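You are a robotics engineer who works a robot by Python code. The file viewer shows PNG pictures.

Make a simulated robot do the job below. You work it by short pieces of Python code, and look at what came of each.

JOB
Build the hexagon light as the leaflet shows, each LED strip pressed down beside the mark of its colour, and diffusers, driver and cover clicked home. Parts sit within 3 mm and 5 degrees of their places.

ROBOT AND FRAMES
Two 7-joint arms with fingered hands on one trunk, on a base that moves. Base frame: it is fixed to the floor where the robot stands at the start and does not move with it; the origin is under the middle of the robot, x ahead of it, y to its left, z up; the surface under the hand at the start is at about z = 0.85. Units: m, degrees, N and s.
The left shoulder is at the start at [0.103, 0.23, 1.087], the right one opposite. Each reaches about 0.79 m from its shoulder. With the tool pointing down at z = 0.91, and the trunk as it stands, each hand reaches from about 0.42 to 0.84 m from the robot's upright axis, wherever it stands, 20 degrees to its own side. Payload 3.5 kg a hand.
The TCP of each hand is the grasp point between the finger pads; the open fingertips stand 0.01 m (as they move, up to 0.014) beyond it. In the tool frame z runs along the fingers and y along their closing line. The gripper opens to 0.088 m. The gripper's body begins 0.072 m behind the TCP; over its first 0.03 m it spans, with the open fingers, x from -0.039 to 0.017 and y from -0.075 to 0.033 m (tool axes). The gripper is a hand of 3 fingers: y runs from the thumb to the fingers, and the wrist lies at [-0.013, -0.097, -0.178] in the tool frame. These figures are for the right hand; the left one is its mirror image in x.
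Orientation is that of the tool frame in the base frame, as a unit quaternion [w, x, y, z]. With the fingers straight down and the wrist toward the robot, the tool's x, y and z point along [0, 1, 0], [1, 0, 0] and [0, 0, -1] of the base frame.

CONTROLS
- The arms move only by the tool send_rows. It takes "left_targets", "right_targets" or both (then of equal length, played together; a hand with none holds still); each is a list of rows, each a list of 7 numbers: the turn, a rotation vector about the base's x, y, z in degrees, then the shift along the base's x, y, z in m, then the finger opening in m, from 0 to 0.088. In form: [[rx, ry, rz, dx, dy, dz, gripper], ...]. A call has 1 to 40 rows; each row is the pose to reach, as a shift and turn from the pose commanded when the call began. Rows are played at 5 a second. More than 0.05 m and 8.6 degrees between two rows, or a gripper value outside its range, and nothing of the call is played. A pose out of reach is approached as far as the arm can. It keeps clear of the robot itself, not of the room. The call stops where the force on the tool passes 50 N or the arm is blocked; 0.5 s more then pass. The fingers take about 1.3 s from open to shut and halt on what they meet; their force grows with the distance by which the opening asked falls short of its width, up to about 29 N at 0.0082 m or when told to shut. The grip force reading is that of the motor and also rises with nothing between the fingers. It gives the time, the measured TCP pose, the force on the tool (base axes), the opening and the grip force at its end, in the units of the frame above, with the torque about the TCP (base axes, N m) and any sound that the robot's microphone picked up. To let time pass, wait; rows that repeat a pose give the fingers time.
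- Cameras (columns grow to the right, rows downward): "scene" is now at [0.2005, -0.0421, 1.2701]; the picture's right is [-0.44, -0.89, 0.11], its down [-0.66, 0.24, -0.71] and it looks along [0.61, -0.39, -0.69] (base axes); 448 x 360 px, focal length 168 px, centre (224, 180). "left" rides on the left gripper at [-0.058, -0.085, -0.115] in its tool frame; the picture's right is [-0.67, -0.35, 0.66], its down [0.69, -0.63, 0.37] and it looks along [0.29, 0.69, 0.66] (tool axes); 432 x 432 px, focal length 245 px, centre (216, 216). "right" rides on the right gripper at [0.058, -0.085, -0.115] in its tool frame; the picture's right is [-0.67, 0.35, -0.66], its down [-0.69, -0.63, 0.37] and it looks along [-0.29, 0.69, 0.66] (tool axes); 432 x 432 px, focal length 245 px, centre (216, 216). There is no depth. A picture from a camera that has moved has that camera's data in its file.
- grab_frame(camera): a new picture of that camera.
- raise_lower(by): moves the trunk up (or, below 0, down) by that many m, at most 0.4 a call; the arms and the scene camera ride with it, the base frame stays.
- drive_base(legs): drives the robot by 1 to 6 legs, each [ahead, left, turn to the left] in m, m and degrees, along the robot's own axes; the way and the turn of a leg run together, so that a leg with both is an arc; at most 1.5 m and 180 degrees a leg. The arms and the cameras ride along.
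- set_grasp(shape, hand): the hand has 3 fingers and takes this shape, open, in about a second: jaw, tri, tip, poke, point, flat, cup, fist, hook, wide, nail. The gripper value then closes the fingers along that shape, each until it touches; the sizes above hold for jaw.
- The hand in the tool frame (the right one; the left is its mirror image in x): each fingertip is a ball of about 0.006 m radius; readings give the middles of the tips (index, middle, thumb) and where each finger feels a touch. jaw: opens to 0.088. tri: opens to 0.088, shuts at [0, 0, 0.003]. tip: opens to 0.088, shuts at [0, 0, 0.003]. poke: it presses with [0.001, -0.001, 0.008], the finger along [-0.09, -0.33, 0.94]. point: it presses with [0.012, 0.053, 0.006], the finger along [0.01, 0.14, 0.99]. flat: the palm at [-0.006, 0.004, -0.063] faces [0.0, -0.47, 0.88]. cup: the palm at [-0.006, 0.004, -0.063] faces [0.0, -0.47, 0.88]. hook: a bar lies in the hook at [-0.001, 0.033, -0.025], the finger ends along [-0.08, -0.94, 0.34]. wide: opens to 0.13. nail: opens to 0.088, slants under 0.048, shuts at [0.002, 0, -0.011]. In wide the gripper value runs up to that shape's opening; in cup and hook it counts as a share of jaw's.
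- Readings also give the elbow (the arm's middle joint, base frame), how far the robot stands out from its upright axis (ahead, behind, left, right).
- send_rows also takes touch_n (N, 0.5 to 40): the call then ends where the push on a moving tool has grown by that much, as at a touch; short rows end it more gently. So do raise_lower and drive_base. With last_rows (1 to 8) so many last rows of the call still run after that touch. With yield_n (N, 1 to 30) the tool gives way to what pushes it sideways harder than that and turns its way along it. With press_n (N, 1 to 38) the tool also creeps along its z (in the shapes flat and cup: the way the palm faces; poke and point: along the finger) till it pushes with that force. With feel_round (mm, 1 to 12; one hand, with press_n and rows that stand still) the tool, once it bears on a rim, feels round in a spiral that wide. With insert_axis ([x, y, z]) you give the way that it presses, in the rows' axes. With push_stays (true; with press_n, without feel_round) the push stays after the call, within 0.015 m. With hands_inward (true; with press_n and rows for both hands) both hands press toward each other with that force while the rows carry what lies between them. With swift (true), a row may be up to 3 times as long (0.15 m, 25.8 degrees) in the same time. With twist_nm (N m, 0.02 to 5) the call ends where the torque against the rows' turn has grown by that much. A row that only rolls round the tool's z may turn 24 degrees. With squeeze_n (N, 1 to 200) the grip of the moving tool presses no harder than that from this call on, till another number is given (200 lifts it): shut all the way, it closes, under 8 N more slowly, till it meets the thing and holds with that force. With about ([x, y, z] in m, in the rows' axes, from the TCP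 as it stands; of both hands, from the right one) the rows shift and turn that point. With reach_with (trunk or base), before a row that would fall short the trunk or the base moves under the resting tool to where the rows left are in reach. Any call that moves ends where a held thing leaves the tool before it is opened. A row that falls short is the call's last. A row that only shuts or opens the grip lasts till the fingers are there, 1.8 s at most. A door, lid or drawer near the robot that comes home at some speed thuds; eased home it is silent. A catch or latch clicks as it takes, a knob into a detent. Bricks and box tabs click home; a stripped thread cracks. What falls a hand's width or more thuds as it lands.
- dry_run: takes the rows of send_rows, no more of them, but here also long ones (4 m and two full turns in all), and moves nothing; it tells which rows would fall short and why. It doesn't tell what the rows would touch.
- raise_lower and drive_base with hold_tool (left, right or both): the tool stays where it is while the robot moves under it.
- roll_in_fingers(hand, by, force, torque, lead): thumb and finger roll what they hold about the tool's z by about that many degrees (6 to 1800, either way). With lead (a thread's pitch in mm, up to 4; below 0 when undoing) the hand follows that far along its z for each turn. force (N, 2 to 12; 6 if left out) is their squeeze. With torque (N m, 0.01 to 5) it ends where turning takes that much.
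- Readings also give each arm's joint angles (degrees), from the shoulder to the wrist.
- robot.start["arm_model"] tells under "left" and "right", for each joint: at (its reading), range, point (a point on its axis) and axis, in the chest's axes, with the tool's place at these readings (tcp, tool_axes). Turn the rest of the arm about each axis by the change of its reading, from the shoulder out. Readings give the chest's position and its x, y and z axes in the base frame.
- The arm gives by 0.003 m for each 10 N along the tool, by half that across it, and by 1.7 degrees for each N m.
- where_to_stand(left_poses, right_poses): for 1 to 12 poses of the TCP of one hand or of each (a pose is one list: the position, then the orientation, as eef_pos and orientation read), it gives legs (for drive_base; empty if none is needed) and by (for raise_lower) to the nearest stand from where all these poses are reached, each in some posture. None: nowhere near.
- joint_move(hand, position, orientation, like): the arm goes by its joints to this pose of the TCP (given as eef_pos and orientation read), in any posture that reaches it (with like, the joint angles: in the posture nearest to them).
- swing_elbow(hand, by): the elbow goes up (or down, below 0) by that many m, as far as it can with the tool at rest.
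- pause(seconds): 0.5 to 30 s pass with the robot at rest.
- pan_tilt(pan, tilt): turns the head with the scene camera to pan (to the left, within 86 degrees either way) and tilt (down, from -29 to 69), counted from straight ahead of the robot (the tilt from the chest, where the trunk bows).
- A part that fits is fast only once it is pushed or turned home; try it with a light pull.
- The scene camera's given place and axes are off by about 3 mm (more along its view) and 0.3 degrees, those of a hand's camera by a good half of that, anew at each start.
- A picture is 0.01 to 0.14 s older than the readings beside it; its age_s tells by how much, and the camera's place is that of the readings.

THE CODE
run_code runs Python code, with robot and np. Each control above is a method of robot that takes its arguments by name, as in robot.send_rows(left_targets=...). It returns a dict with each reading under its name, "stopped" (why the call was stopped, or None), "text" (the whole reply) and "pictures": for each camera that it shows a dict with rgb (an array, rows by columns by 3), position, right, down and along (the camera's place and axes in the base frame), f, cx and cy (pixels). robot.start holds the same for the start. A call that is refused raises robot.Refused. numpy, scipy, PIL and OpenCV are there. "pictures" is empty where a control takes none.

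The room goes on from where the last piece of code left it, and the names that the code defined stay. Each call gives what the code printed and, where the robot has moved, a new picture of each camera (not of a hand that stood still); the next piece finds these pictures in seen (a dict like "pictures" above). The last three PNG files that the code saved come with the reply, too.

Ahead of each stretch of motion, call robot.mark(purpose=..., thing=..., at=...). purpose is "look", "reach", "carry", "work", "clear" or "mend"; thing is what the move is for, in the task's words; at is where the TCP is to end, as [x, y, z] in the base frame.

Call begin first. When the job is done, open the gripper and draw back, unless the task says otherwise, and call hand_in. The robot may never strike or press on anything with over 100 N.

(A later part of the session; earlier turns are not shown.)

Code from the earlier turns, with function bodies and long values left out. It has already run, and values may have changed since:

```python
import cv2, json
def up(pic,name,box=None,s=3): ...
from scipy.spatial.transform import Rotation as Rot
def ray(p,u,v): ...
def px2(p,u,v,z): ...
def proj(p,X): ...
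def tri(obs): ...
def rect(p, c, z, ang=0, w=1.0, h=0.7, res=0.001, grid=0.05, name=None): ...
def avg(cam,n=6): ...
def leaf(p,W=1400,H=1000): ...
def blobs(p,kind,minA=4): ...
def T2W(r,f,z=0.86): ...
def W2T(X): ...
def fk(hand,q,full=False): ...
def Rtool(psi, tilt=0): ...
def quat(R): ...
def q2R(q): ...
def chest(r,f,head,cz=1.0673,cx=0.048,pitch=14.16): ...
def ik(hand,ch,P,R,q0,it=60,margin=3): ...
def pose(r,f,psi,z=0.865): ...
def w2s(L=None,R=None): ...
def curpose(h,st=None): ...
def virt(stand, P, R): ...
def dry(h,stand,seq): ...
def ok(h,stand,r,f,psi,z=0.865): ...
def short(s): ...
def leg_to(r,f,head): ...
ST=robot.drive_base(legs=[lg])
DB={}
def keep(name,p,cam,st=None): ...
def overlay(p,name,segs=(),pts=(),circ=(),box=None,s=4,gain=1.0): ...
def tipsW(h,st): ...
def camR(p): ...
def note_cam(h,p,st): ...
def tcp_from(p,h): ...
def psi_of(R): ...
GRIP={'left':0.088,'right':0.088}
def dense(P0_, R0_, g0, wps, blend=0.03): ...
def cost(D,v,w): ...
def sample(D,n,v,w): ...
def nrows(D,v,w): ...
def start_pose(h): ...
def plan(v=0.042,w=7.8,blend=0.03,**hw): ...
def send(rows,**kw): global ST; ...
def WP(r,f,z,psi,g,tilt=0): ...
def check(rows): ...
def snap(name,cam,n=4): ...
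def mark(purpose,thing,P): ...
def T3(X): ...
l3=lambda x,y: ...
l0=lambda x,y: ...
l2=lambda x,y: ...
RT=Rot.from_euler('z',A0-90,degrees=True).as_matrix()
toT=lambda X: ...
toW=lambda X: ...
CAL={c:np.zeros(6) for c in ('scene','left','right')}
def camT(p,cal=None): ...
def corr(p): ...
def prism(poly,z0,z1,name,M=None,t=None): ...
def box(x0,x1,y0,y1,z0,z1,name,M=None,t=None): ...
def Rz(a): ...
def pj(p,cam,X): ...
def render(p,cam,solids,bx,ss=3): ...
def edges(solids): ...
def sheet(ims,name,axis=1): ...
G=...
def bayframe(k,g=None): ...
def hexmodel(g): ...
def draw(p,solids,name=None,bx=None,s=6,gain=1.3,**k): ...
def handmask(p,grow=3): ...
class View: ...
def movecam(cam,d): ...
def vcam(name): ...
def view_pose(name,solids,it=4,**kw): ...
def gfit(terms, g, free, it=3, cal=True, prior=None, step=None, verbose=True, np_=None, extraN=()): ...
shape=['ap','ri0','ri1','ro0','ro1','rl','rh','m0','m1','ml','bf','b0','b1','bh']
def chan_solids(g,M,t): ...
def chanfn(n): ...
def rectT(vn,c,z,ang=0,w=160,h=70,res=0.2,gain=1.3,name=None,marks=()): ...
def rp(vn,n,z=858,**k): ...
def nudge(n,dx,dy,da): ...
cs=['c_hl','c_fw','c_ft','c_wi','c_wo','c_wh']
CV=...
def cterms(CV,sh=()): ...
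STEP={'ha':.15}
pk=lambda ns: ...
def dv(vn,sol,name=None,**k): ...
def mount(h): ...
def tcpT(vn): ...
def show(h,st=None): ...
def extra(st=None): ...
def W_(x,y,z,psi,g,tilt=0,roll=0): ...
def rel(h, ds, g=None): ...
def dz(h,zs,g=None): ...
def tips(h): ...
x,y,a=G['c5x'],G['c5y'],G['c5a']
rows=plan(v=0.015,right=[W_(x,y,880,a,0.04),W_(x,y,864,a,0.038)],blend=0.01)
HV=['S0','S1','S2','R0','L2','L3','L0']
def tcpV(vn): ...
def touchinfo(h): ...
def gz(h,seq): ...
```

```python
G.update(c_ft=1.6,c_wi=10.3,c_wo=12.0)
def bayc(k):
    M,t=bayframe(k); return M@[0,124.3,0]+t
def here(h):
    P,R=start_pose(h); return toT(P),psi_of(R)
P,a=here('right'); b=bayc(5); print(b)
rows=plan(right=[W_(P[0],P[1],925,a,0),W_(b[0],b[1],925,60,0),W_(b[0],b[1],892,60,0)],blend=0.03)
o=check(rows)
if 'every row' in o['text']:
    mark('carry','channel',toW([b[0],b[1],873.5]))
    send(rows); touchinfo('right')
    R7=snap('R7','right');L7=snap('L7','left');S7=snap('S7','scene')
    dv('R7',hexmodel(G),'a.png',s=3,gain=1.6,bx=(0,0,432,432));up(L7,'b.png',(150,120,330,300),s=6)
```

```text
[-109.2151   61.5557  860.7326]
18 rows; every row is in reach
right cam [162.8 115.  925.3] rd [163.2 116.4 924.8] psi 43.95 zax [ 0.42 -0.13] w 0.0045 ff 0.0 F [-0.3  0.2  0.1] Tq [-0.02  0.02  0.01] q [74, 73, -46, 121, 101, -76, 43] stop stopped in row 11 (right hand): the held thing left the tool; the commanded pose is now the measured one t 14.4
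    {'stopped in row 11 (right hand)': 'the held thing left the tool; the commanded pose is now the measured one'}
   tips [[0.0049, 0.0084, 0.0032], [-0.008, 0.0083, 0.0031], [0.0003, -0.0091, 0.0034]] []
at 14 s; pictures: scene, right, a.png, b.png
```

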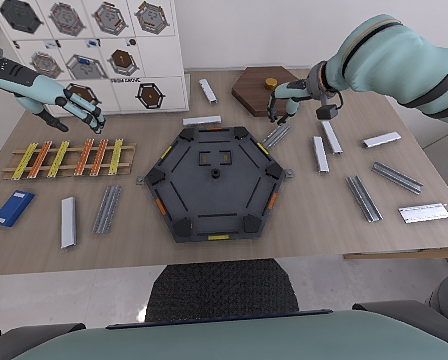

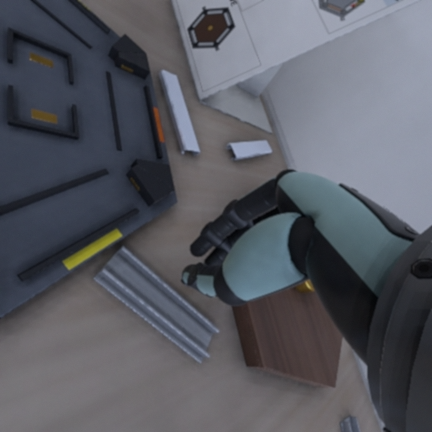

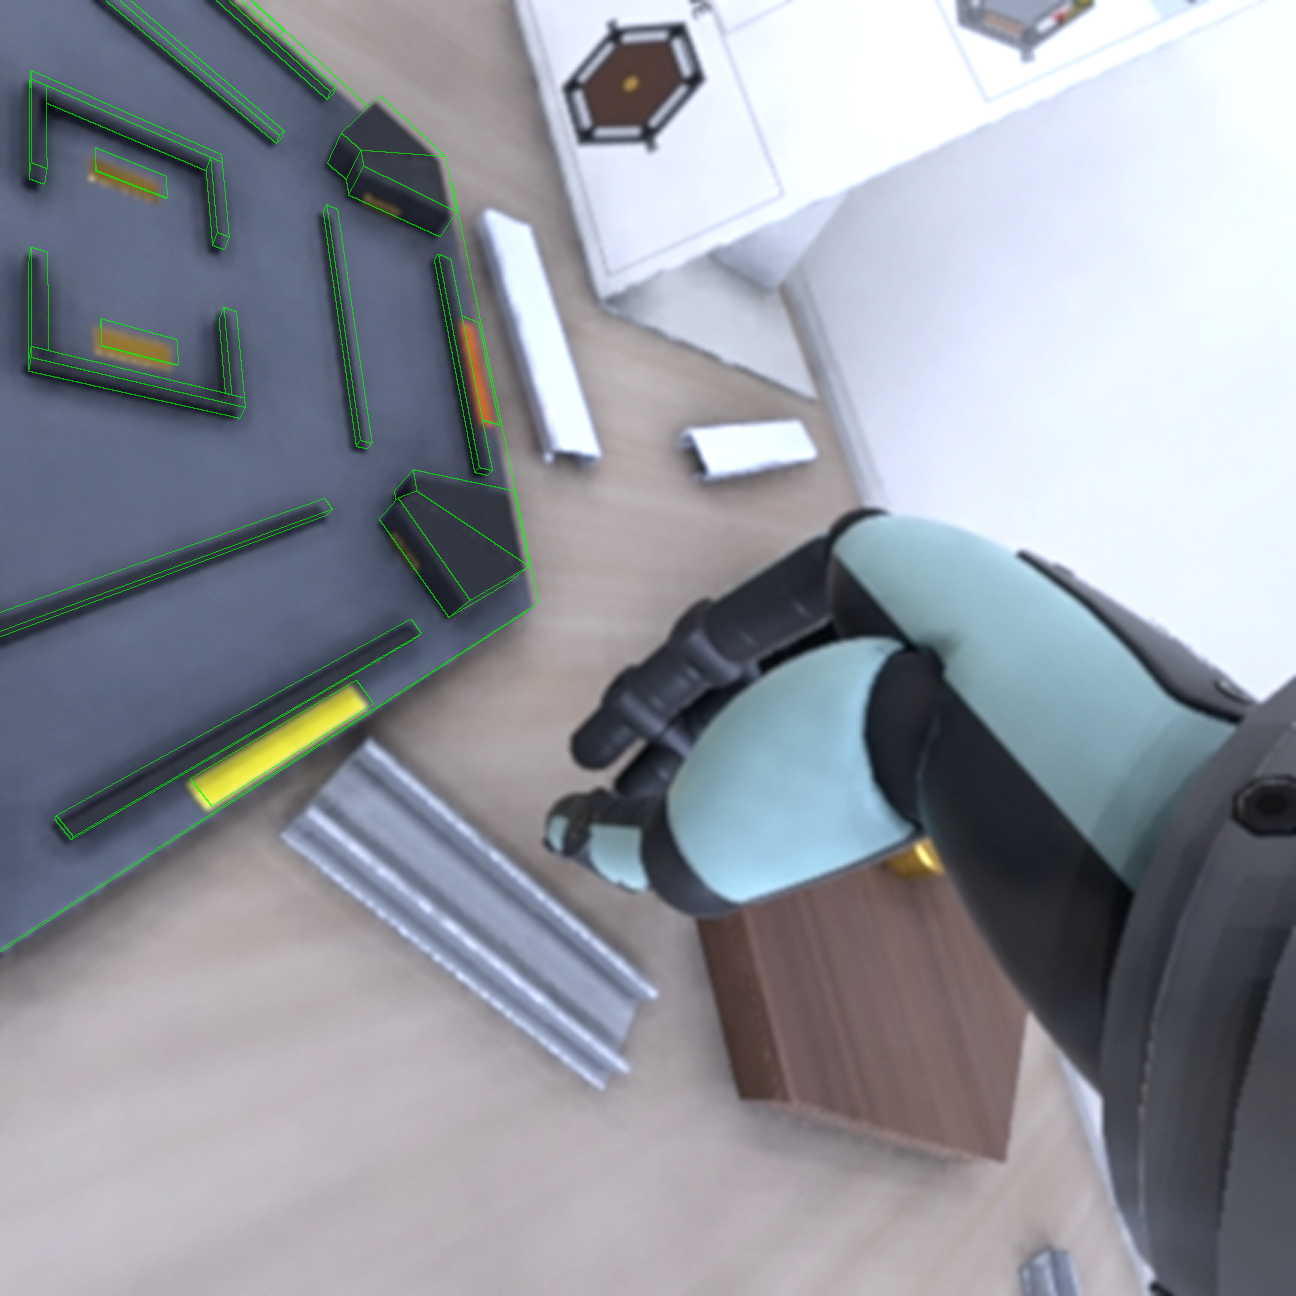

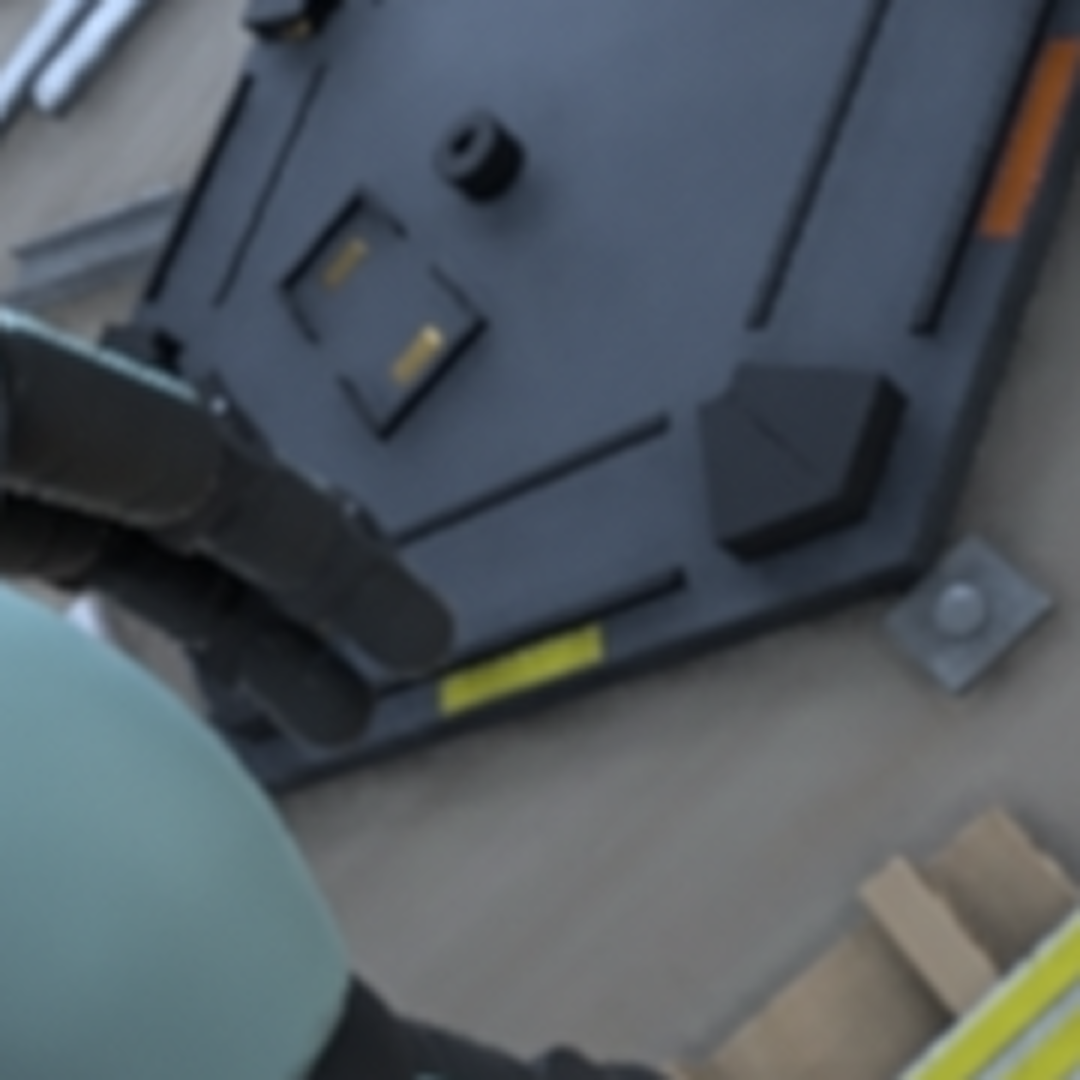

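```python
def pxT(vn,u,v,z):
    p=DB[vn]; o,R=vcam(vn); d=R@[(u-p['cx'])/p['f'],(v-p['cy'])/p['f'],1]; return o+d*(z-o[2])/d[2]
a_=pxT('R7',371/3,741/3,858);b_=pxT('R7',657/3,996/3,858);c_=pxT('R7',313/3,810/3,858);d_=pxT('R7',628/3,1070/3,858)
m=(a_+b_+c_+d_)/4; dd=(b_+d_-a_-c_)/2; print(m,np.linalg.norm(dd),np.degrees(np.arctan2(dd[1],dd[0])))
CV['c5']=['R7']; G['c5x'],G['c5y'],G['c5a']=m[0],m[1],np.degrees(np.arctan2(dd[1],dd[0]))
HV=['S0','S1','S2','R0','L2','L3','L0','R7']
cr=['dy','dx0','dw0','dt','dh','dg','px','bo','boh']
gfit([(n,hexmodel,['hx','hy','ha','hp','zt']+(shape+cr if n in('R7','R0','L2','L3') else shape),{}) for n in HV]+cterms({'c5':['R7','S7']}),G,['hx','hy','ha','hp','zt']+shape+cr+pk(['c5']),it=3,step=STEP,verbose=2,prior={'zt':(850,.2)})
dv('R7',chanfn('c5')(G),'a.png',s=6);
robot.mark(purpose='mend',thing='channel',at=[round(float(v),4) for v in toW([G['c5x'],G['c5y'],855])])
ST=robot.set_grasp(shape='nail',hand='right'); GRIP['right']=0.088; show('right'); touchinfo('right')
```

```text
[181.5658 126.6265 858.    ] 113.48333622371716 42.677245617076764
hx=-1.41(0.10) hy=-0.48(0.09) ha=-0.03(0.02) hp=11.18(0.13) zt=849.47(0.13) ap=157.53(0.07) ri0=102.79(0.05) ri1=106.12(0.06) ro0=142.27(0.07) ro1=146.82(0.07) rl=44.70(0.07) rh=4.17(0.08) m0=148.85(0.07) m1=156.23(0.07) ml=22.30(0.06) bf=57.95(0.05) b0=112.61(0.08) b1=146.85(0.08) bh=12.66(0.08) dy=49.86(0.06) dx0=40.34(0.09) dw0=18.17(0.07) dt=3.47(0.08) dh=6.27(0.13) dg=12.57(0.21) px=28.08(0.08) bo=11.49(0.12) boh=13.97(0.34) c5x=181.78(0.21) c5y=126.56(0.22) c5a=42.83(0.06)
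rms ['S0 5.3', 'S1 5.3', 'S2 4.6', 'R0 2.3', 'L2 2.4', 'L3 4.1', 'L0 3.4', 'R7 3.2', 'R7 6.7', 'S7 20.9'] last step 0.50
scene [-0.36  1.23  2.07 -0.2  -0.15  0.04] [0.4  0.39 0.43 0.04 0.04 0.05]
left [ 2.23  0.53  2.33 -0.04 -0.07 -0.26] [0.43 0.42 0.45 0.05 0.05 0.05]
right [ 0.66 -0.53  0.73  0.1   0.03 -0.13] [0.48 0.48 0.5  0.05 0.05 0.05]
L0 [ 0.89  0.4   0.36 -0.1  -0.   -0.08]
L2 [-0.7  -0.14 -0.29  0.06  0.05  0.02]
L3 [ 0.46 -0.11  0.21  0.03 -0.06  0.01]
R0 [ 0.08  0.72 -0.06  0.01  0.05 -0.08]
R7 [ 0.12 -0.87  0.15  0.01 -0.05  0.06]
S0 [-0.25  0.63 -0.06 -0.01 -0.04  0.02]
S1 [ 0.13 -0.37 -0.38 -0.03  0.05 -0.01]
S2 [ 0.02 -0.08  0.51  0.02 -0.03 -0.01]
S7 [ 0.08 -0.08 -0.01  0.01  0.01  0.  ]
right cam [161.7 115.2 924.8] rd [161.3 117.  925.4] psi 43.85 zax [ 0.58 -0.35] w 0.0798 ff 0.1 F [-0.8 -0.   0.5] Tq [ 0.03  0.   -0.01] q [74, 73, -46, 121, 101, -76, 43] stop None t 15.3
   tips [[0.0003, 0.0461, 0.0033], [-0.0069, -0.0032, -0.0391], [0.0012, -0.0479, 0.0025]] []
at 15 s; pictures: scene, right, a.png
```

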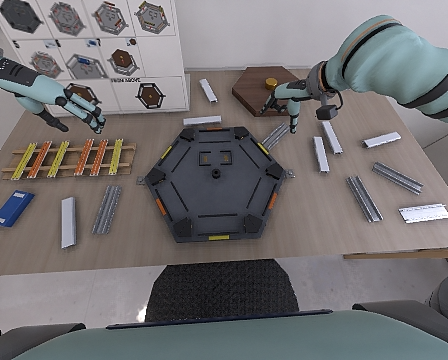

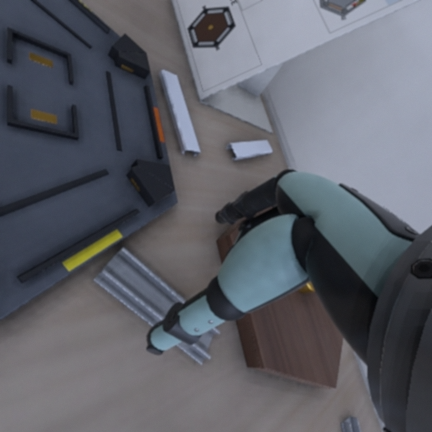

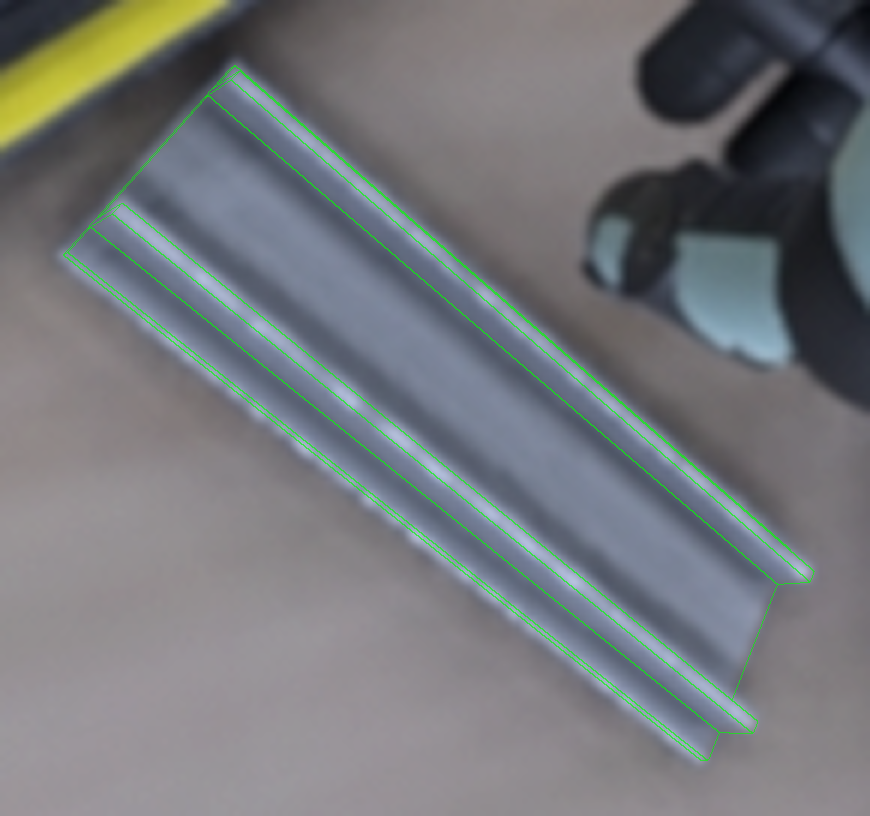

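```python
x,y,a=G['c5x'],G['c5y'],G['c5a']
rows=plan(v=0.02,right=[W_(x,y,890,a,0.042),W_(x,y,872,a,0.042)],blend=0.01)
send(rows); touchinfo('right'); print(tips('right'))
R8=snap('R8','right',8);L8=snap('L8','left',8)
def tipcirc(vn,h='right',st=None):
    st=st or DB[vn]['st']; P,R=start_pose(h); return [(P+R@np.array(t),0.006) for t in st[h+'_fingertips']]
a_=overlay(corr(R8),None,circ=tipcirc('R8'),box=(150,190,270,340),s=6,gain=1.8)
c=pj(L8,camT(L8),here('right')[0])[0]
b_=overlay(corr(L8),None,circ=tipcirc('L8'),box=(c[0]-35,c[1]-35,c[0]+35,c[1]+35),s=11,gain=1.3)
sheet([a_,b_],'a.png');
```

```text
right cam [180.9 126.6 870.2] rd [181.  127.  870.4] psi 42.89 zax [0.06 0.08] w 0.0415 ff 0.0 F [ 0.5  0.1 -0.1] Tq [ 0.05  0.02 -0.02] q [65, 73, -47, 118, 93, -69, 37] stop None t 16.9
   tips [[0.0016, 0.0249, -0.0111], [-0.0069, -0.0029, -0.0397], [0.0008, -0.028, -0.0118]] []
[[162.8 143.8 881.3]
 [187.9 129.1 909.9]
 [199.4 105.5 882. ]]
at 17 s; pictures: scene, right, a.png
```

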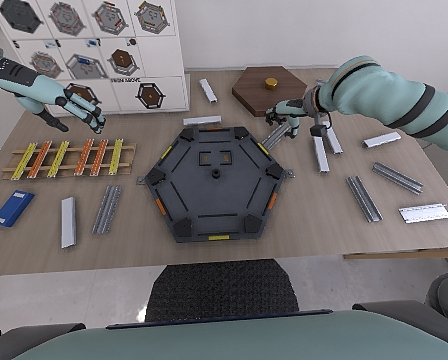

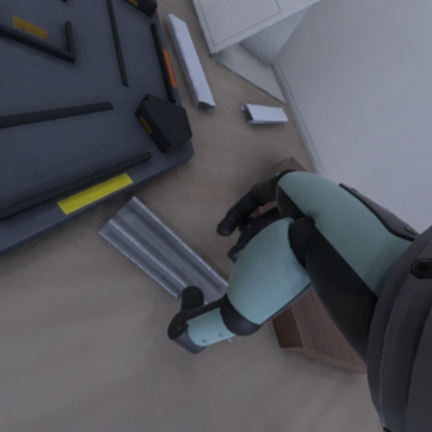

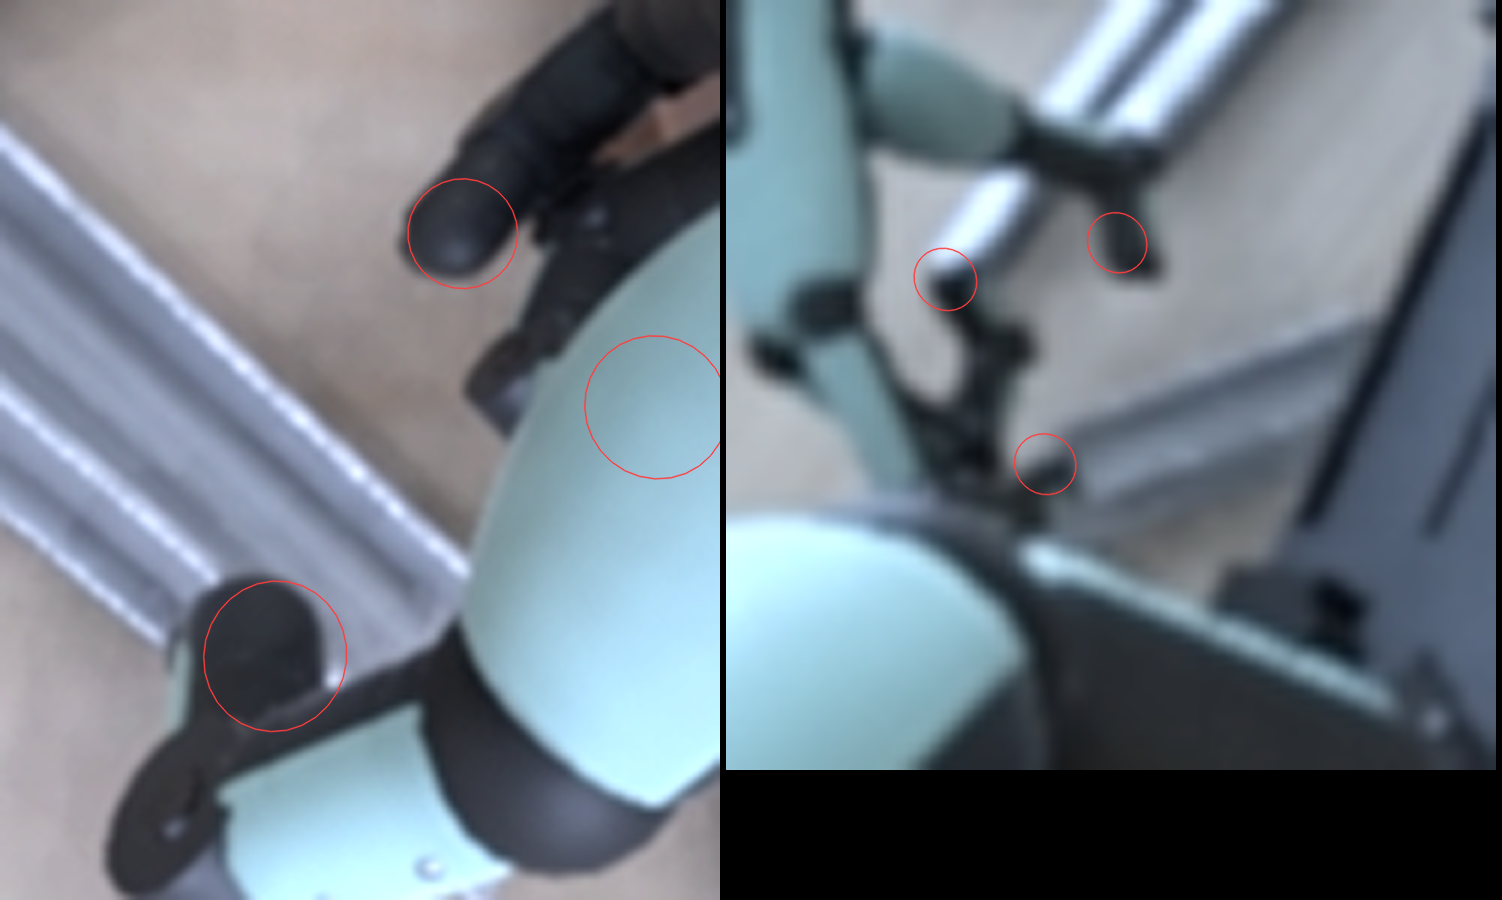

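```python
def still(h,n,g=None): return dz(h,[0]*n,g)
rows=plan(v=0.008,right=[W_(181.7,128.4,850.5,G['c5a'],0.042)])
send(rows)
send(still('right',4),press_n=3); touchinfo('right'); print(tips('right'))
R9=snap('R9','right')
send(still('right',1,0.0),press_n=3,squeeze_n=5); touchinfo('right'); print(tips('right'))
R10=snap('R10','right',8);L10=snap('L10','left',8)
c=pj(L10,camT(L10),here('right')[0])[0]
sheet([dv('R9',chanfn('c5')(G),s=4,bx=(90,170,290,370)),dv('R10',chanfn('c5')(G),s=4,bx=(90,170,290,370))],'a.png')
overlay(corr(L10),'b.png',box=(c[0]-35,c[1]-35,c[0]+35,c[1]+35),s=11,gain=1.5);
```

```text
right cam [181.8 127.1 851.7] rd [181.2 129.3 850.9] psi 42.91 zax [0.03 0.02] w 0.0424 ff 0.2 F [-0.6  0.7 -0.1] Tq [-0.02 -0.01  0.02] q [63, 72, -47, 118, 90, -67, 36] stop None t 18.1
right cam [181.2 128.9 847.4] rd [180.5 129.6 846. ] psi 42.80 zax [-0.03 -0.03] w 0.0424 ff 0.0 F [-0.9 -0.5  0.3] Tq [ 0.   -0.01  0.01] q [62, 71, -47, 117, 89, -66, 36] stop None t 19.2
    {'left_mean force': [-0.01, 0.05, -0.06], 'right_mean force': [-0.11, -0.23, -0.24]}
   tips [[0.0006, 0.0273, -0.0117], [-0.0069, -0.0031, -0.0391], [0.0007, -0.0279, -0.0106]] []
[[162.2 148.5 859.1]
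 [188.4 131.3 886.5]
 [199.7 108.  858. ]]
right cam [181.5 127.6 846.2] rd [182.2 128.9 846.4] psi 42.84 zax [0.03 0.1 ] w 0.0205 ff 5.3 F [ 1.5 -0.4  4.6] Tq [-0.01 -0.01  0.  ] q [62, 71, -47, 117, 89, -66, 35] stop None t 21.2
    {'right_touch': [[0.0016, 0.011, -0.0076], None, [0.0015, -0.0122, -0.0093]]}
   tips [[0.0018, 0.0149, -0.0106], [-0.0066, -0.0026, -0.0482], [0.0017, -0.0186, -0.0124]] ['right_touch: [[0.0016, 0.011, -0.0076], -, [0.0015, -0.0122, -0.0093]]']
[[170.  137.3 856.8]
 [188.1 130.1 894.4]
 [192.9 112.8 858.5]]
at 21 s; pictures: scene, right, a.png, b.png
```

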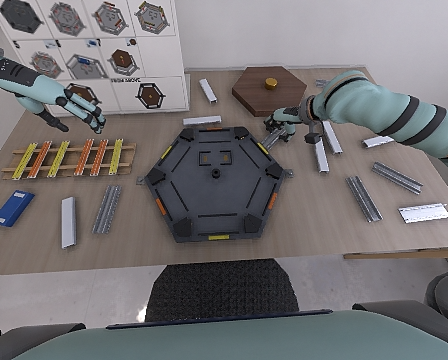

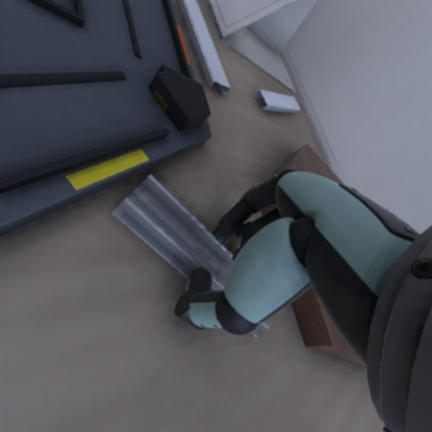

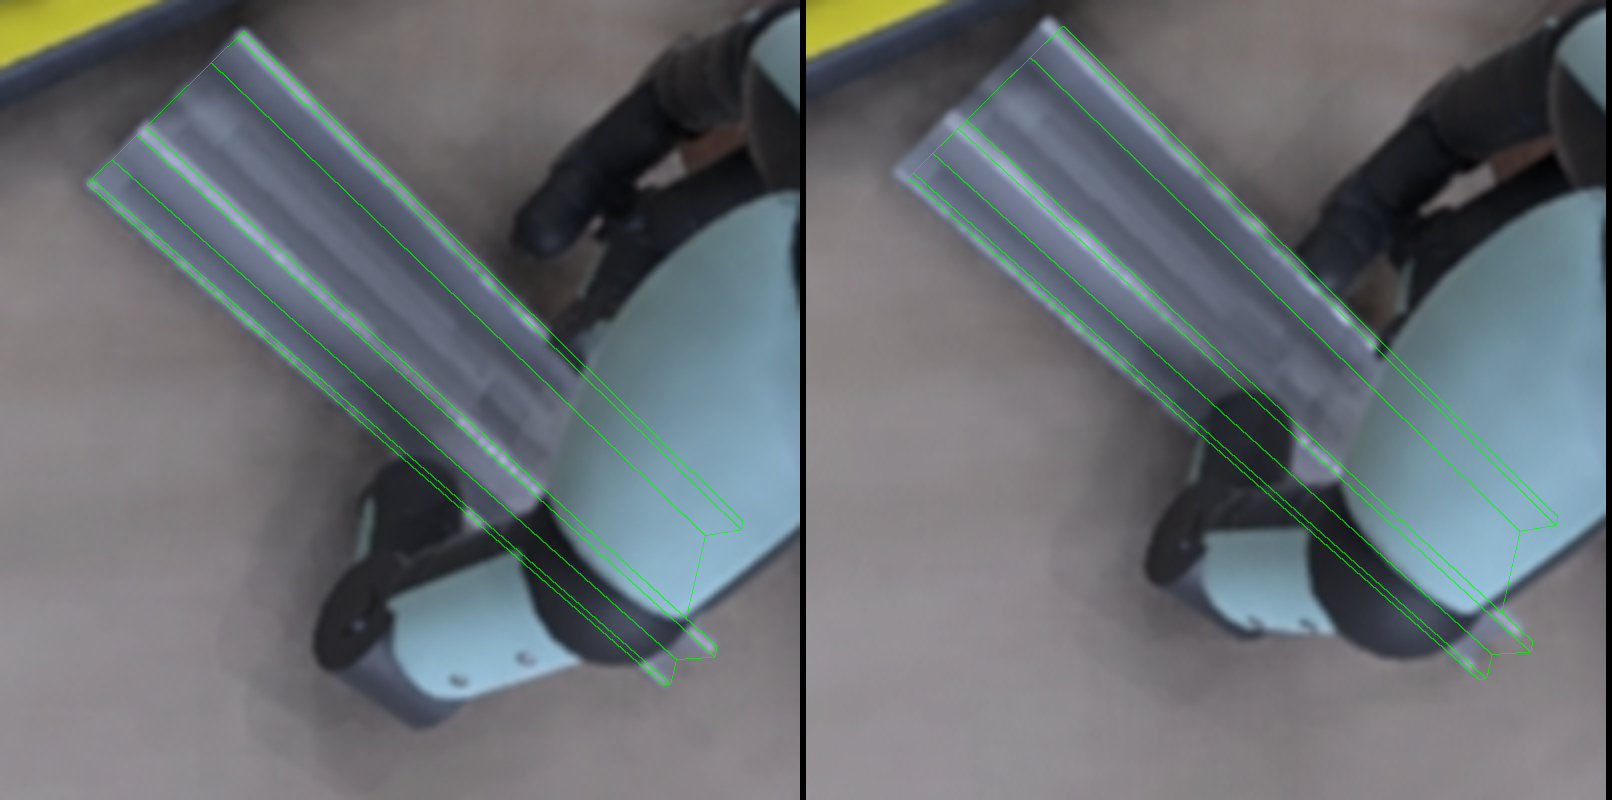

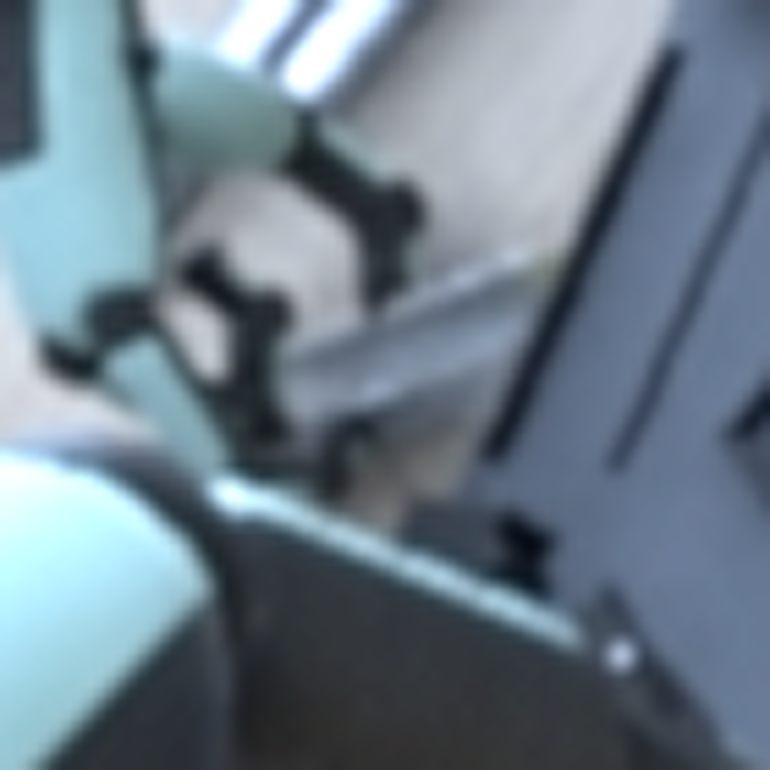

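```python
mark('mend','channel',toW([181.5,128.4,886]))
send(dz('right',[5,13,21,29,36,40])); touchinfo('right'); print(tips('right'))
R11=snap('R11','right',8)
sheet([overlay(R10,None,box=(90,160,290,360),s=4,gain=1.5),overlay(R11,None,box=(90,160,290,360),s=4,gain=1.5)],'a.png');
```

```text
right cam [181.5 127.7 885.6] rd [181.9 128.9 885.9] psi 42.88 zax [0.05 0.08] w 0.0201 ff 5.0 F [-0.1 -1.2 -0.2] Tq [-0.01 -0.   -0.01] q [67, 74, -46, 118, 96, -70, 37] stop None t 22.8
    {'right_touch': [[0.0018, 0.0112, -0.0104], None, [0.001, -0.0122, -0.0111]]}
   tips [[0.0018, 0.0149, -0.0106], [-0.0066, -0.0026, -0.0482], [0.0023, -0.0169, -0.0123]] ['right_touch: [[0.0018, 0.0112, -0.0104], -, [0.001, -0.0122, -0.0111]]']
[[170.  137.4 896.2]
 [188.1 130.2 933.9]
 [191.3 113.7 897.9]]
at 23 s; pictures: scene, right, a.png
```

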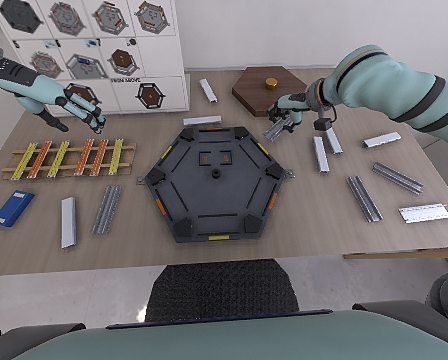

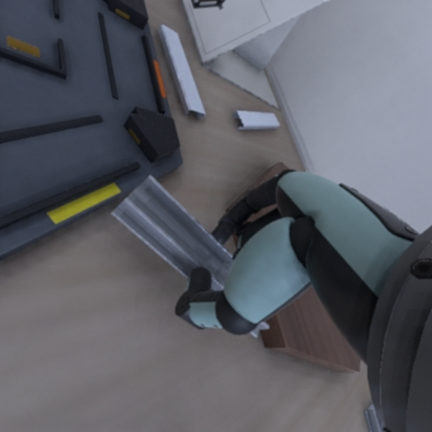

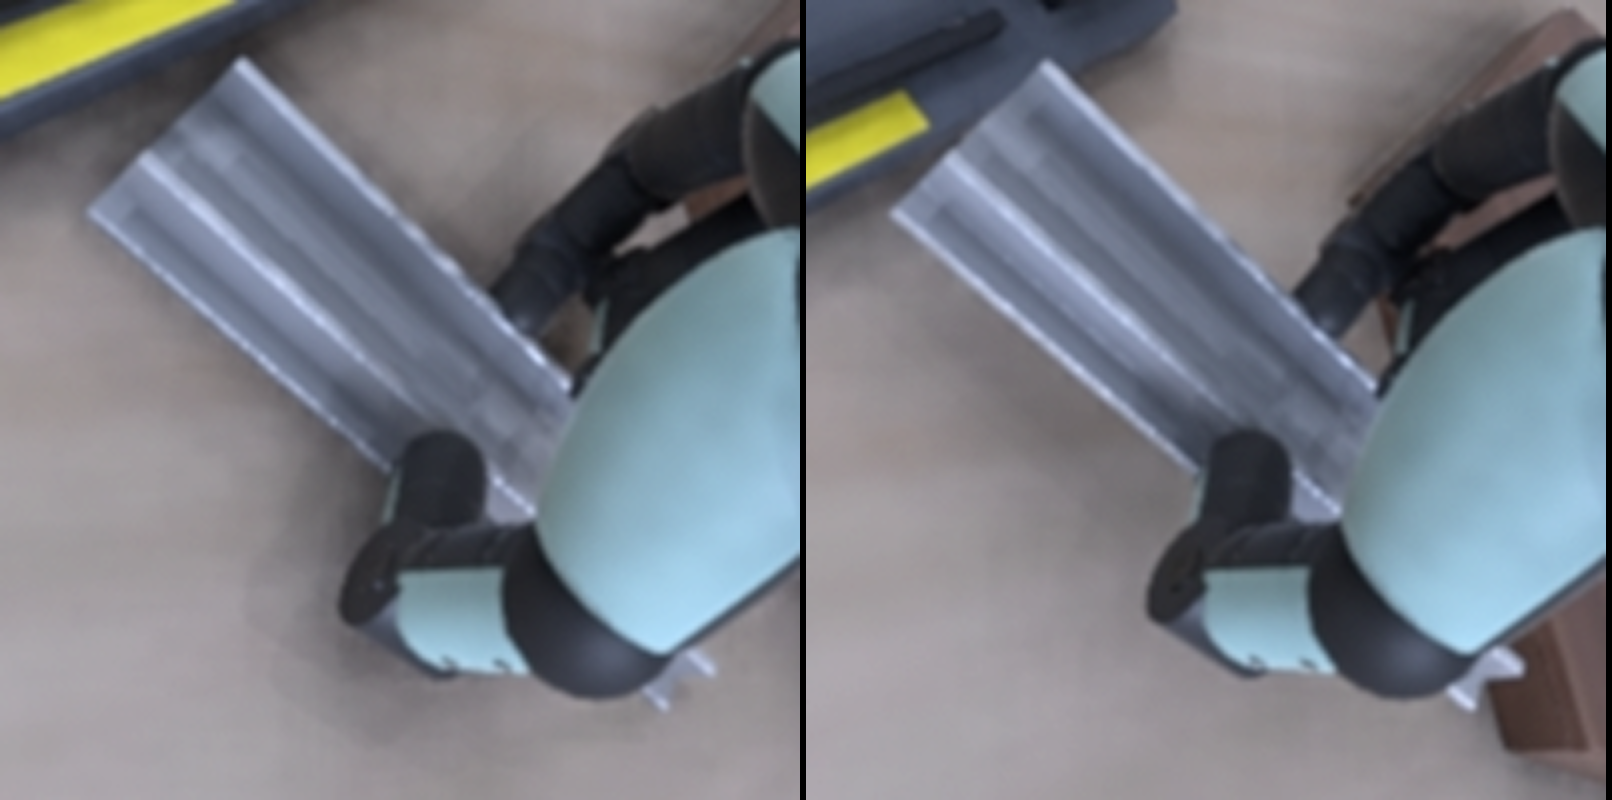

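```python
b=bayc(5); off=RT.T@Rtool(60)@[1.2,-0.6,0]
rows=plan(v=0.035,right=[W_(b[0]-off[0],b[1]-off[1],885,60,0),W_(b[0]-off[0],b[1]-off[1],874.5,60,0)],blend=0.03)
o=check(rows)
if 'every row' in o['text']:
    mark('carry','channel',toW([b[0],b[1],857.5]))
    send(rows); touchinfo('right')
    R12=snap('R12','right',8);L12=snap('L12','left',8)
    sheet([overlay(R11,None,box=(90,160,290,360),s=4,gain=1.5),overlay(R12,None,box=(90,160,290,360),s=4,gain=1.5)],'a.png');
    up(L12,'b.png',(150,120,330,300),s=6)
```

```text
11 rows; every row is in reach
right cam [-109.9   63.3  874.8] rd [-109.8   65.2  874.6] psi 59.68 zax [-0.42 -0.28] w 0.0199 ff 5.1 F [ 0.3 -0.2  0.1] Tq [-0.01 -0.    0.03] q [87, 28, -62, 106, 82, -82, 59] stop None t 26.0
    {'right_touch': [[0.0018, 0.0103, -0.0114], None, [0.0018, -0.0124, -0.0107]]}
   tips [[0.0018, 0.0149, -0.0106], [-0.0066, -0.0026, -0.0482], [0.0023, -0.0169, -0.0123]] ['right_touch: [[0.0018, 0.0103, -0.0114], -, [0.0018, -0.0124, -0.0107]]']
at 26 s; pictures: scene, right, a.png, b.png
```

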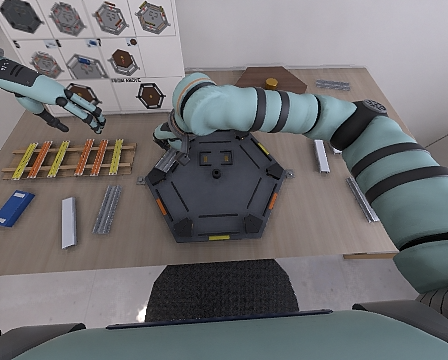

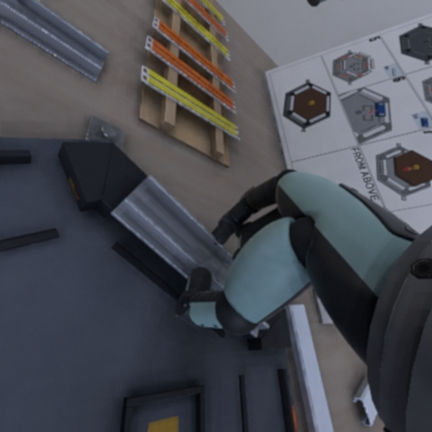

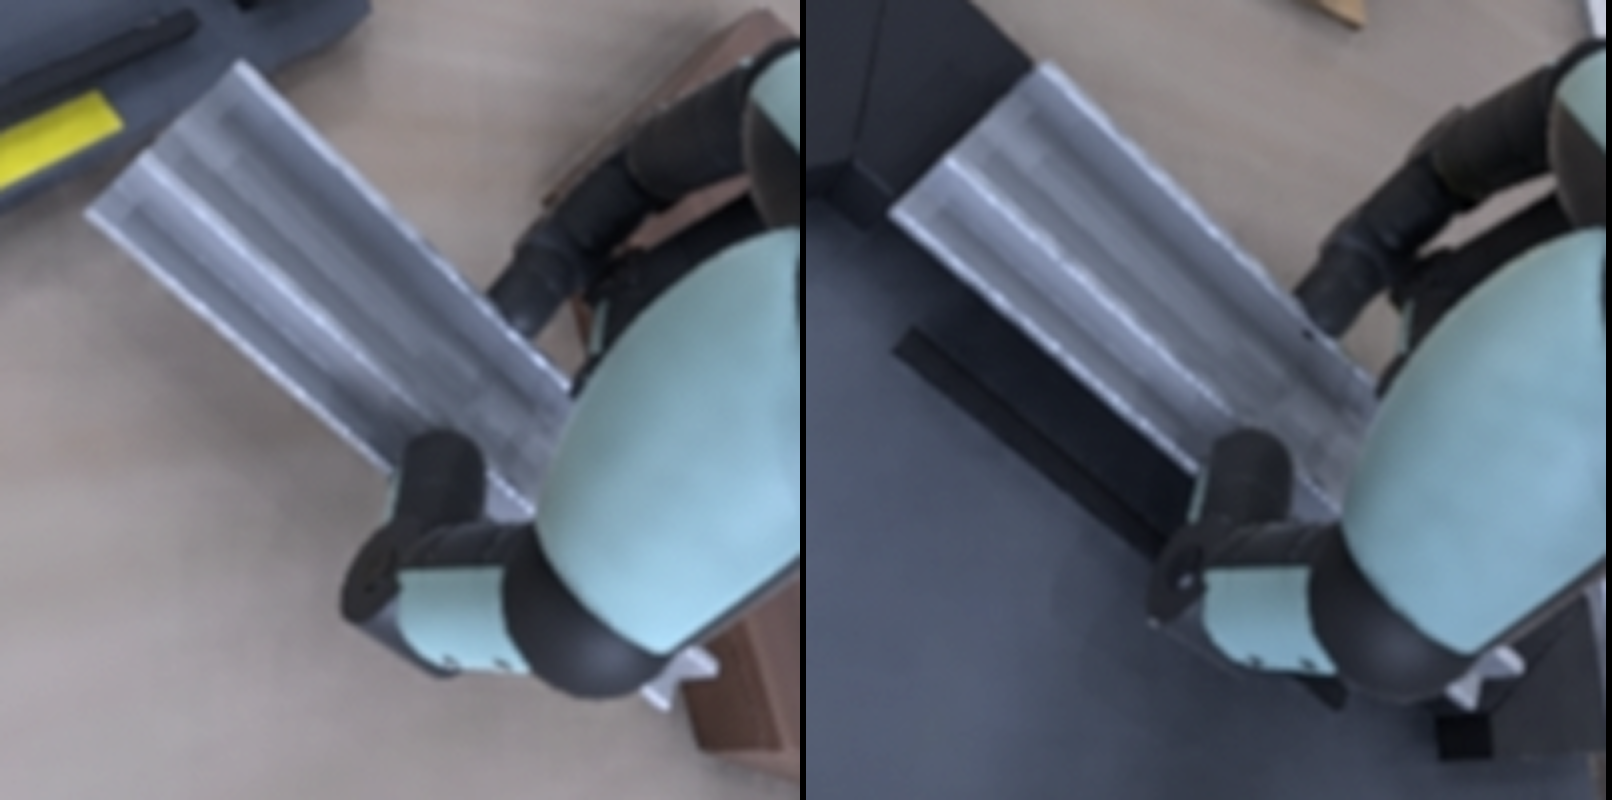

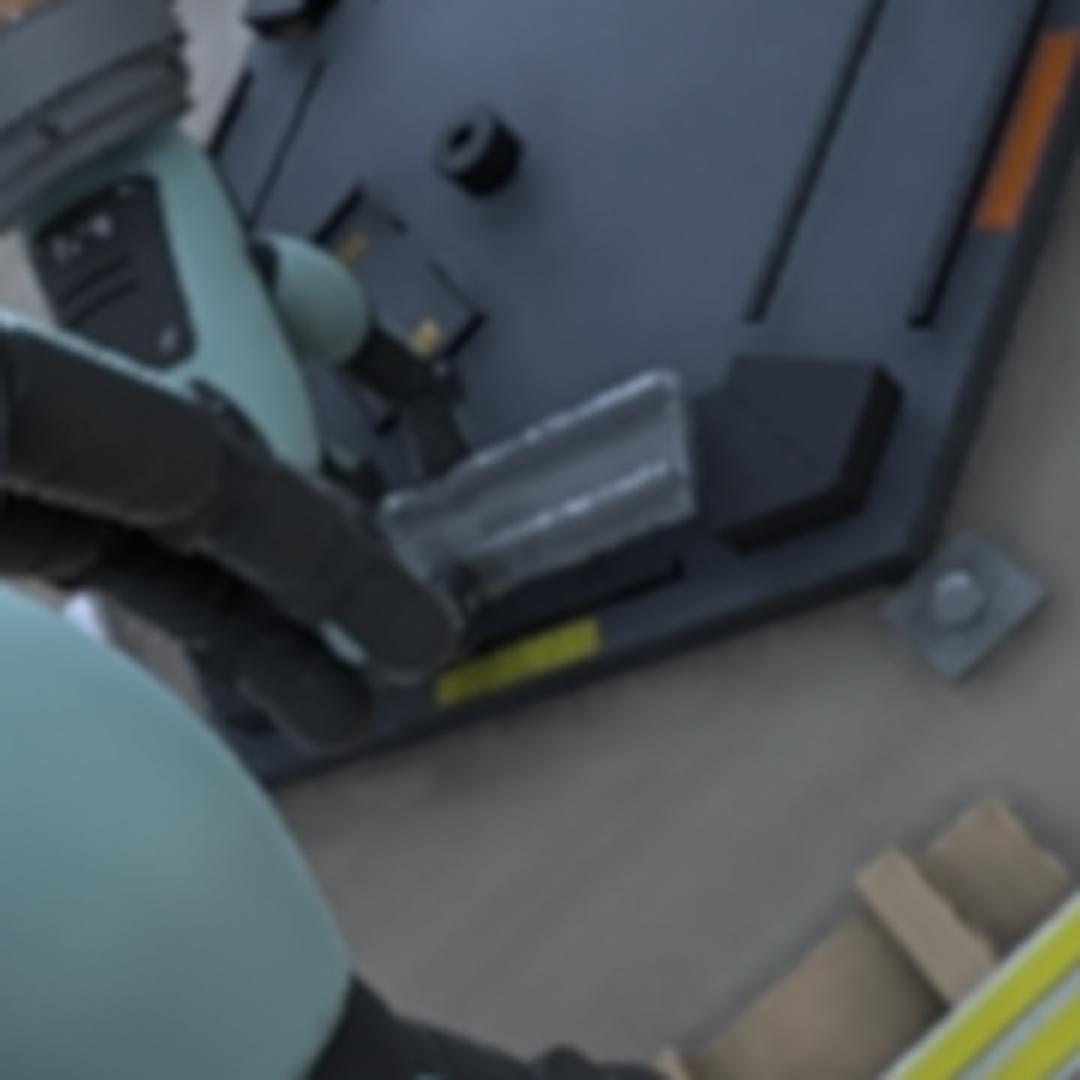

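```python
_hm=handmask
def caps(h,st):
    P,R=curpose(h,st); mx=1 if h=='right' else -1; F=lambda v:toT(P+R@np.array([mx*v[0],v[1],v[2]])); T=[toT(P+R@np.array(t)) for t in st[h+'_fingertips']]
    w=F((-.013,-.097,-.178)); e=toT(st[h+'_elbow']); cp=np.array(st['chest position']); ca=np.array(st['chest axes']); sh=toT(cp+ca.T@[0.05,-mx*0.235,0.02])
    ti=np.array(st[h+'_fingertips'][0]); tt=np.array(st[h+'_fingertips'][2])
    ki=F((0,ti[1]+.016,ti[2]-.012)); kt=F((0,tt[1]-.016,tt[2]-.006))
    return [(w,e,62),(e,sh,65),(w,F((-.01,-.05,-.115)),52),(F((-.008,-.05,-.11)),F((-.004,.01,-.065)),28),(F((.058,-.085,-.115)),F((.04,-.09,-.14)),30),
            (F((0,-.03,-.065)),kt,13),(kt,T[2],8),(F((0,.02,-.06)),ki,13),(ki,T[0],8),(F((-.01,.02,-.05)),T[1],13)]
def capmask(p,h):
    H,W=p['rgb'].shape[:2]; m=np.zeros((H,W),np.uint8); cam=camT(p)
    for a,b,r in caps(h,p['st']):
        for t in np.linspace(0,1,14):
            X=a+(b-a)*t; q,d=pj(p,cam,X)
            if d>r*1.05 and np.abs(q).max()<3000:
                k=np.linalg.norm(X-cam[0])/d; cv2.circle(m,(int(q[0]),int(q[1])),int(r*p['f']/d*k**0.8+1.5),1,-1)
    return m>0
def handmask(p,grow=2):
    if 'hmask' in p: return p['hmask']
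    h=p['cam']; m=_hm(p,grow)
    if h!='scene' and p['st'][h+'_shape']=='nail':
        mm=np.zeros(m.shape,np.uint8); P,R=tcp_from(p,h); tt=np.array(p['st'][h+'_fingertips'][2]); cam=camT(p)
        X=(lambda u,v:(int(u),int(v))) if h=='right' else (lambda u,v:(int(432-u),int(v)))
        kn=pj(p,cam,toT(P+R@(tt+[0,-.013,-.004])))[0]; tp=pj(p,cam,toT(P+R@tt))[0]; I=lambda a:(int(a[0]),int(a[1]))
        cv2.fillPoly(mm,[np.array([X(*a) for a in [(432,224),(345,182),(290,168),(277,176),(270,214),(242,240),(224,280),(216,305),(222,328),(240,336),(262,324),(310,283),(335,340),(366,367),(373,432),(432,432)]])],1)
        cv2.line(mm,I(kn),I(tp),1,27); cv2.line(mm,I(kn+[10 if h=='right' else -10,10]),X(232,312),1,36)
        ti=pj(p,cam,toT(P+R@np.array(p['st'][h+'_fingertips'][0])))[0]
        cv2.line(mm,X(255,200),I(ti),1,20); cv2.line(mm,X(255,200),X(285,188),1,30); cv2.line(mm,X(243,232),X(275,215),1,22);cv2.line(mm,X(243,232),X(238,255),1,18)
        m=cv2.dilate(mm,np.ones((2*grow+1,2*grow+1),np.uint8))>0
    for o in ('left','right'):
        if o!=h: m=m|capmask(p,o)
    p['hmask']=m; return m
def poseM(g,n): return Rz(g[n+'a'])@Rot.from_euler('YX',[g[n+'p'],g[n+'r']],degrees=True).as_matrix(),np.array([g[n+'x'],g[n+'y'],g[n+'z']])
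STEP.update({'Ha':.25,'Hp':.4,'Hr':1.5})
HK=['Hx','Hy','Hz','Ha','Hp','Hr']
FIX=[]   # parts that sit in the frame or lie about, as solids
def near(sol,c,r): return [s for s in sol if s['name']=='plate' or np.linalg.norm(s['V'].mean(0)[:2]-c[:2])<r]
def heldfit(views,part,init,sd=(3,3,1.5,2,2,3),it=4,r=260,fix=None):
    for k,v in zip(HK,init): G[k]=v
    base=near(hexmodel(G)+(FIX if fix is None else fix),np.array(init[:3]),r)
    fn=lambda g: base+part(g,*poseM(g,'H'))
    gfit([(v,fn,HK,dict(pad=4)) for v in views],G,HK,it=it,cal=False,step=STEP,prior={k:(v,s_) for k,v,s_ in zip(HK,init,sd)},verbose=2)
    return fn(G)
def inbay(k,n='H',rad=124.3):
    M,t=bayframe(k); d=M.T@(np.array([G[n+'x'],G[n+'y'],G[n+'z']])-t)-[0,rad,0]; da=(G[n+'a']-(G['ha']-60*k)+90)%180-90
    print('bay',k,'along %.2f radial %.2f above plate %.2f yaw %.2f pitch %.2f roll %.2f'%(*d,da,G[n+'p'],G[n+'r'])); return d,da
b=bayc(5)
sol=heldfit(['R12','L12'],chan_solids,[b[0],b[1],878.2,59.7,0,0]); inbay(5)
def dm(vn,sol,bx,s=4,gain=2.0):
    im=dv(vn,sol,s=s,gain=gain,bx=bx); m=handmask(DB[vn])[bx[1]:bx[3],bx[0]:bx[2]]; m=np.kron(m,np.ones((s,s)))>0; im[m]=(im[m]*0.6+np.array([80,0,0])).astype(np.uint8); return im
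sheet([dm('R12',sol,(40,120,310,400)),dm('L12',sol,(160,120,320,270),s=5)],'a.png');
```

```text
Hx=-108.60(0.05) Hy=60.64(0.04) Hz=878.63(0.06) Ha=60.27(0.05) Hp=0.44(0.08) Hr=-2.88(0.12)
rms ['R12 2.1', 'L12 4.5'] last step 0.10
L12 [-0.36 -0.23 -0.08  0.07 -0.08 -0.01]
R12 [ 0.46 -0.   -0.18 -0.2  -0.02 -0.19]
bay 5 along -0.74 radial -0.91 above plate 17.98 yaw 0.30 pitch 0.44 roll -2.88
at 26 s; pictures: a.png
```

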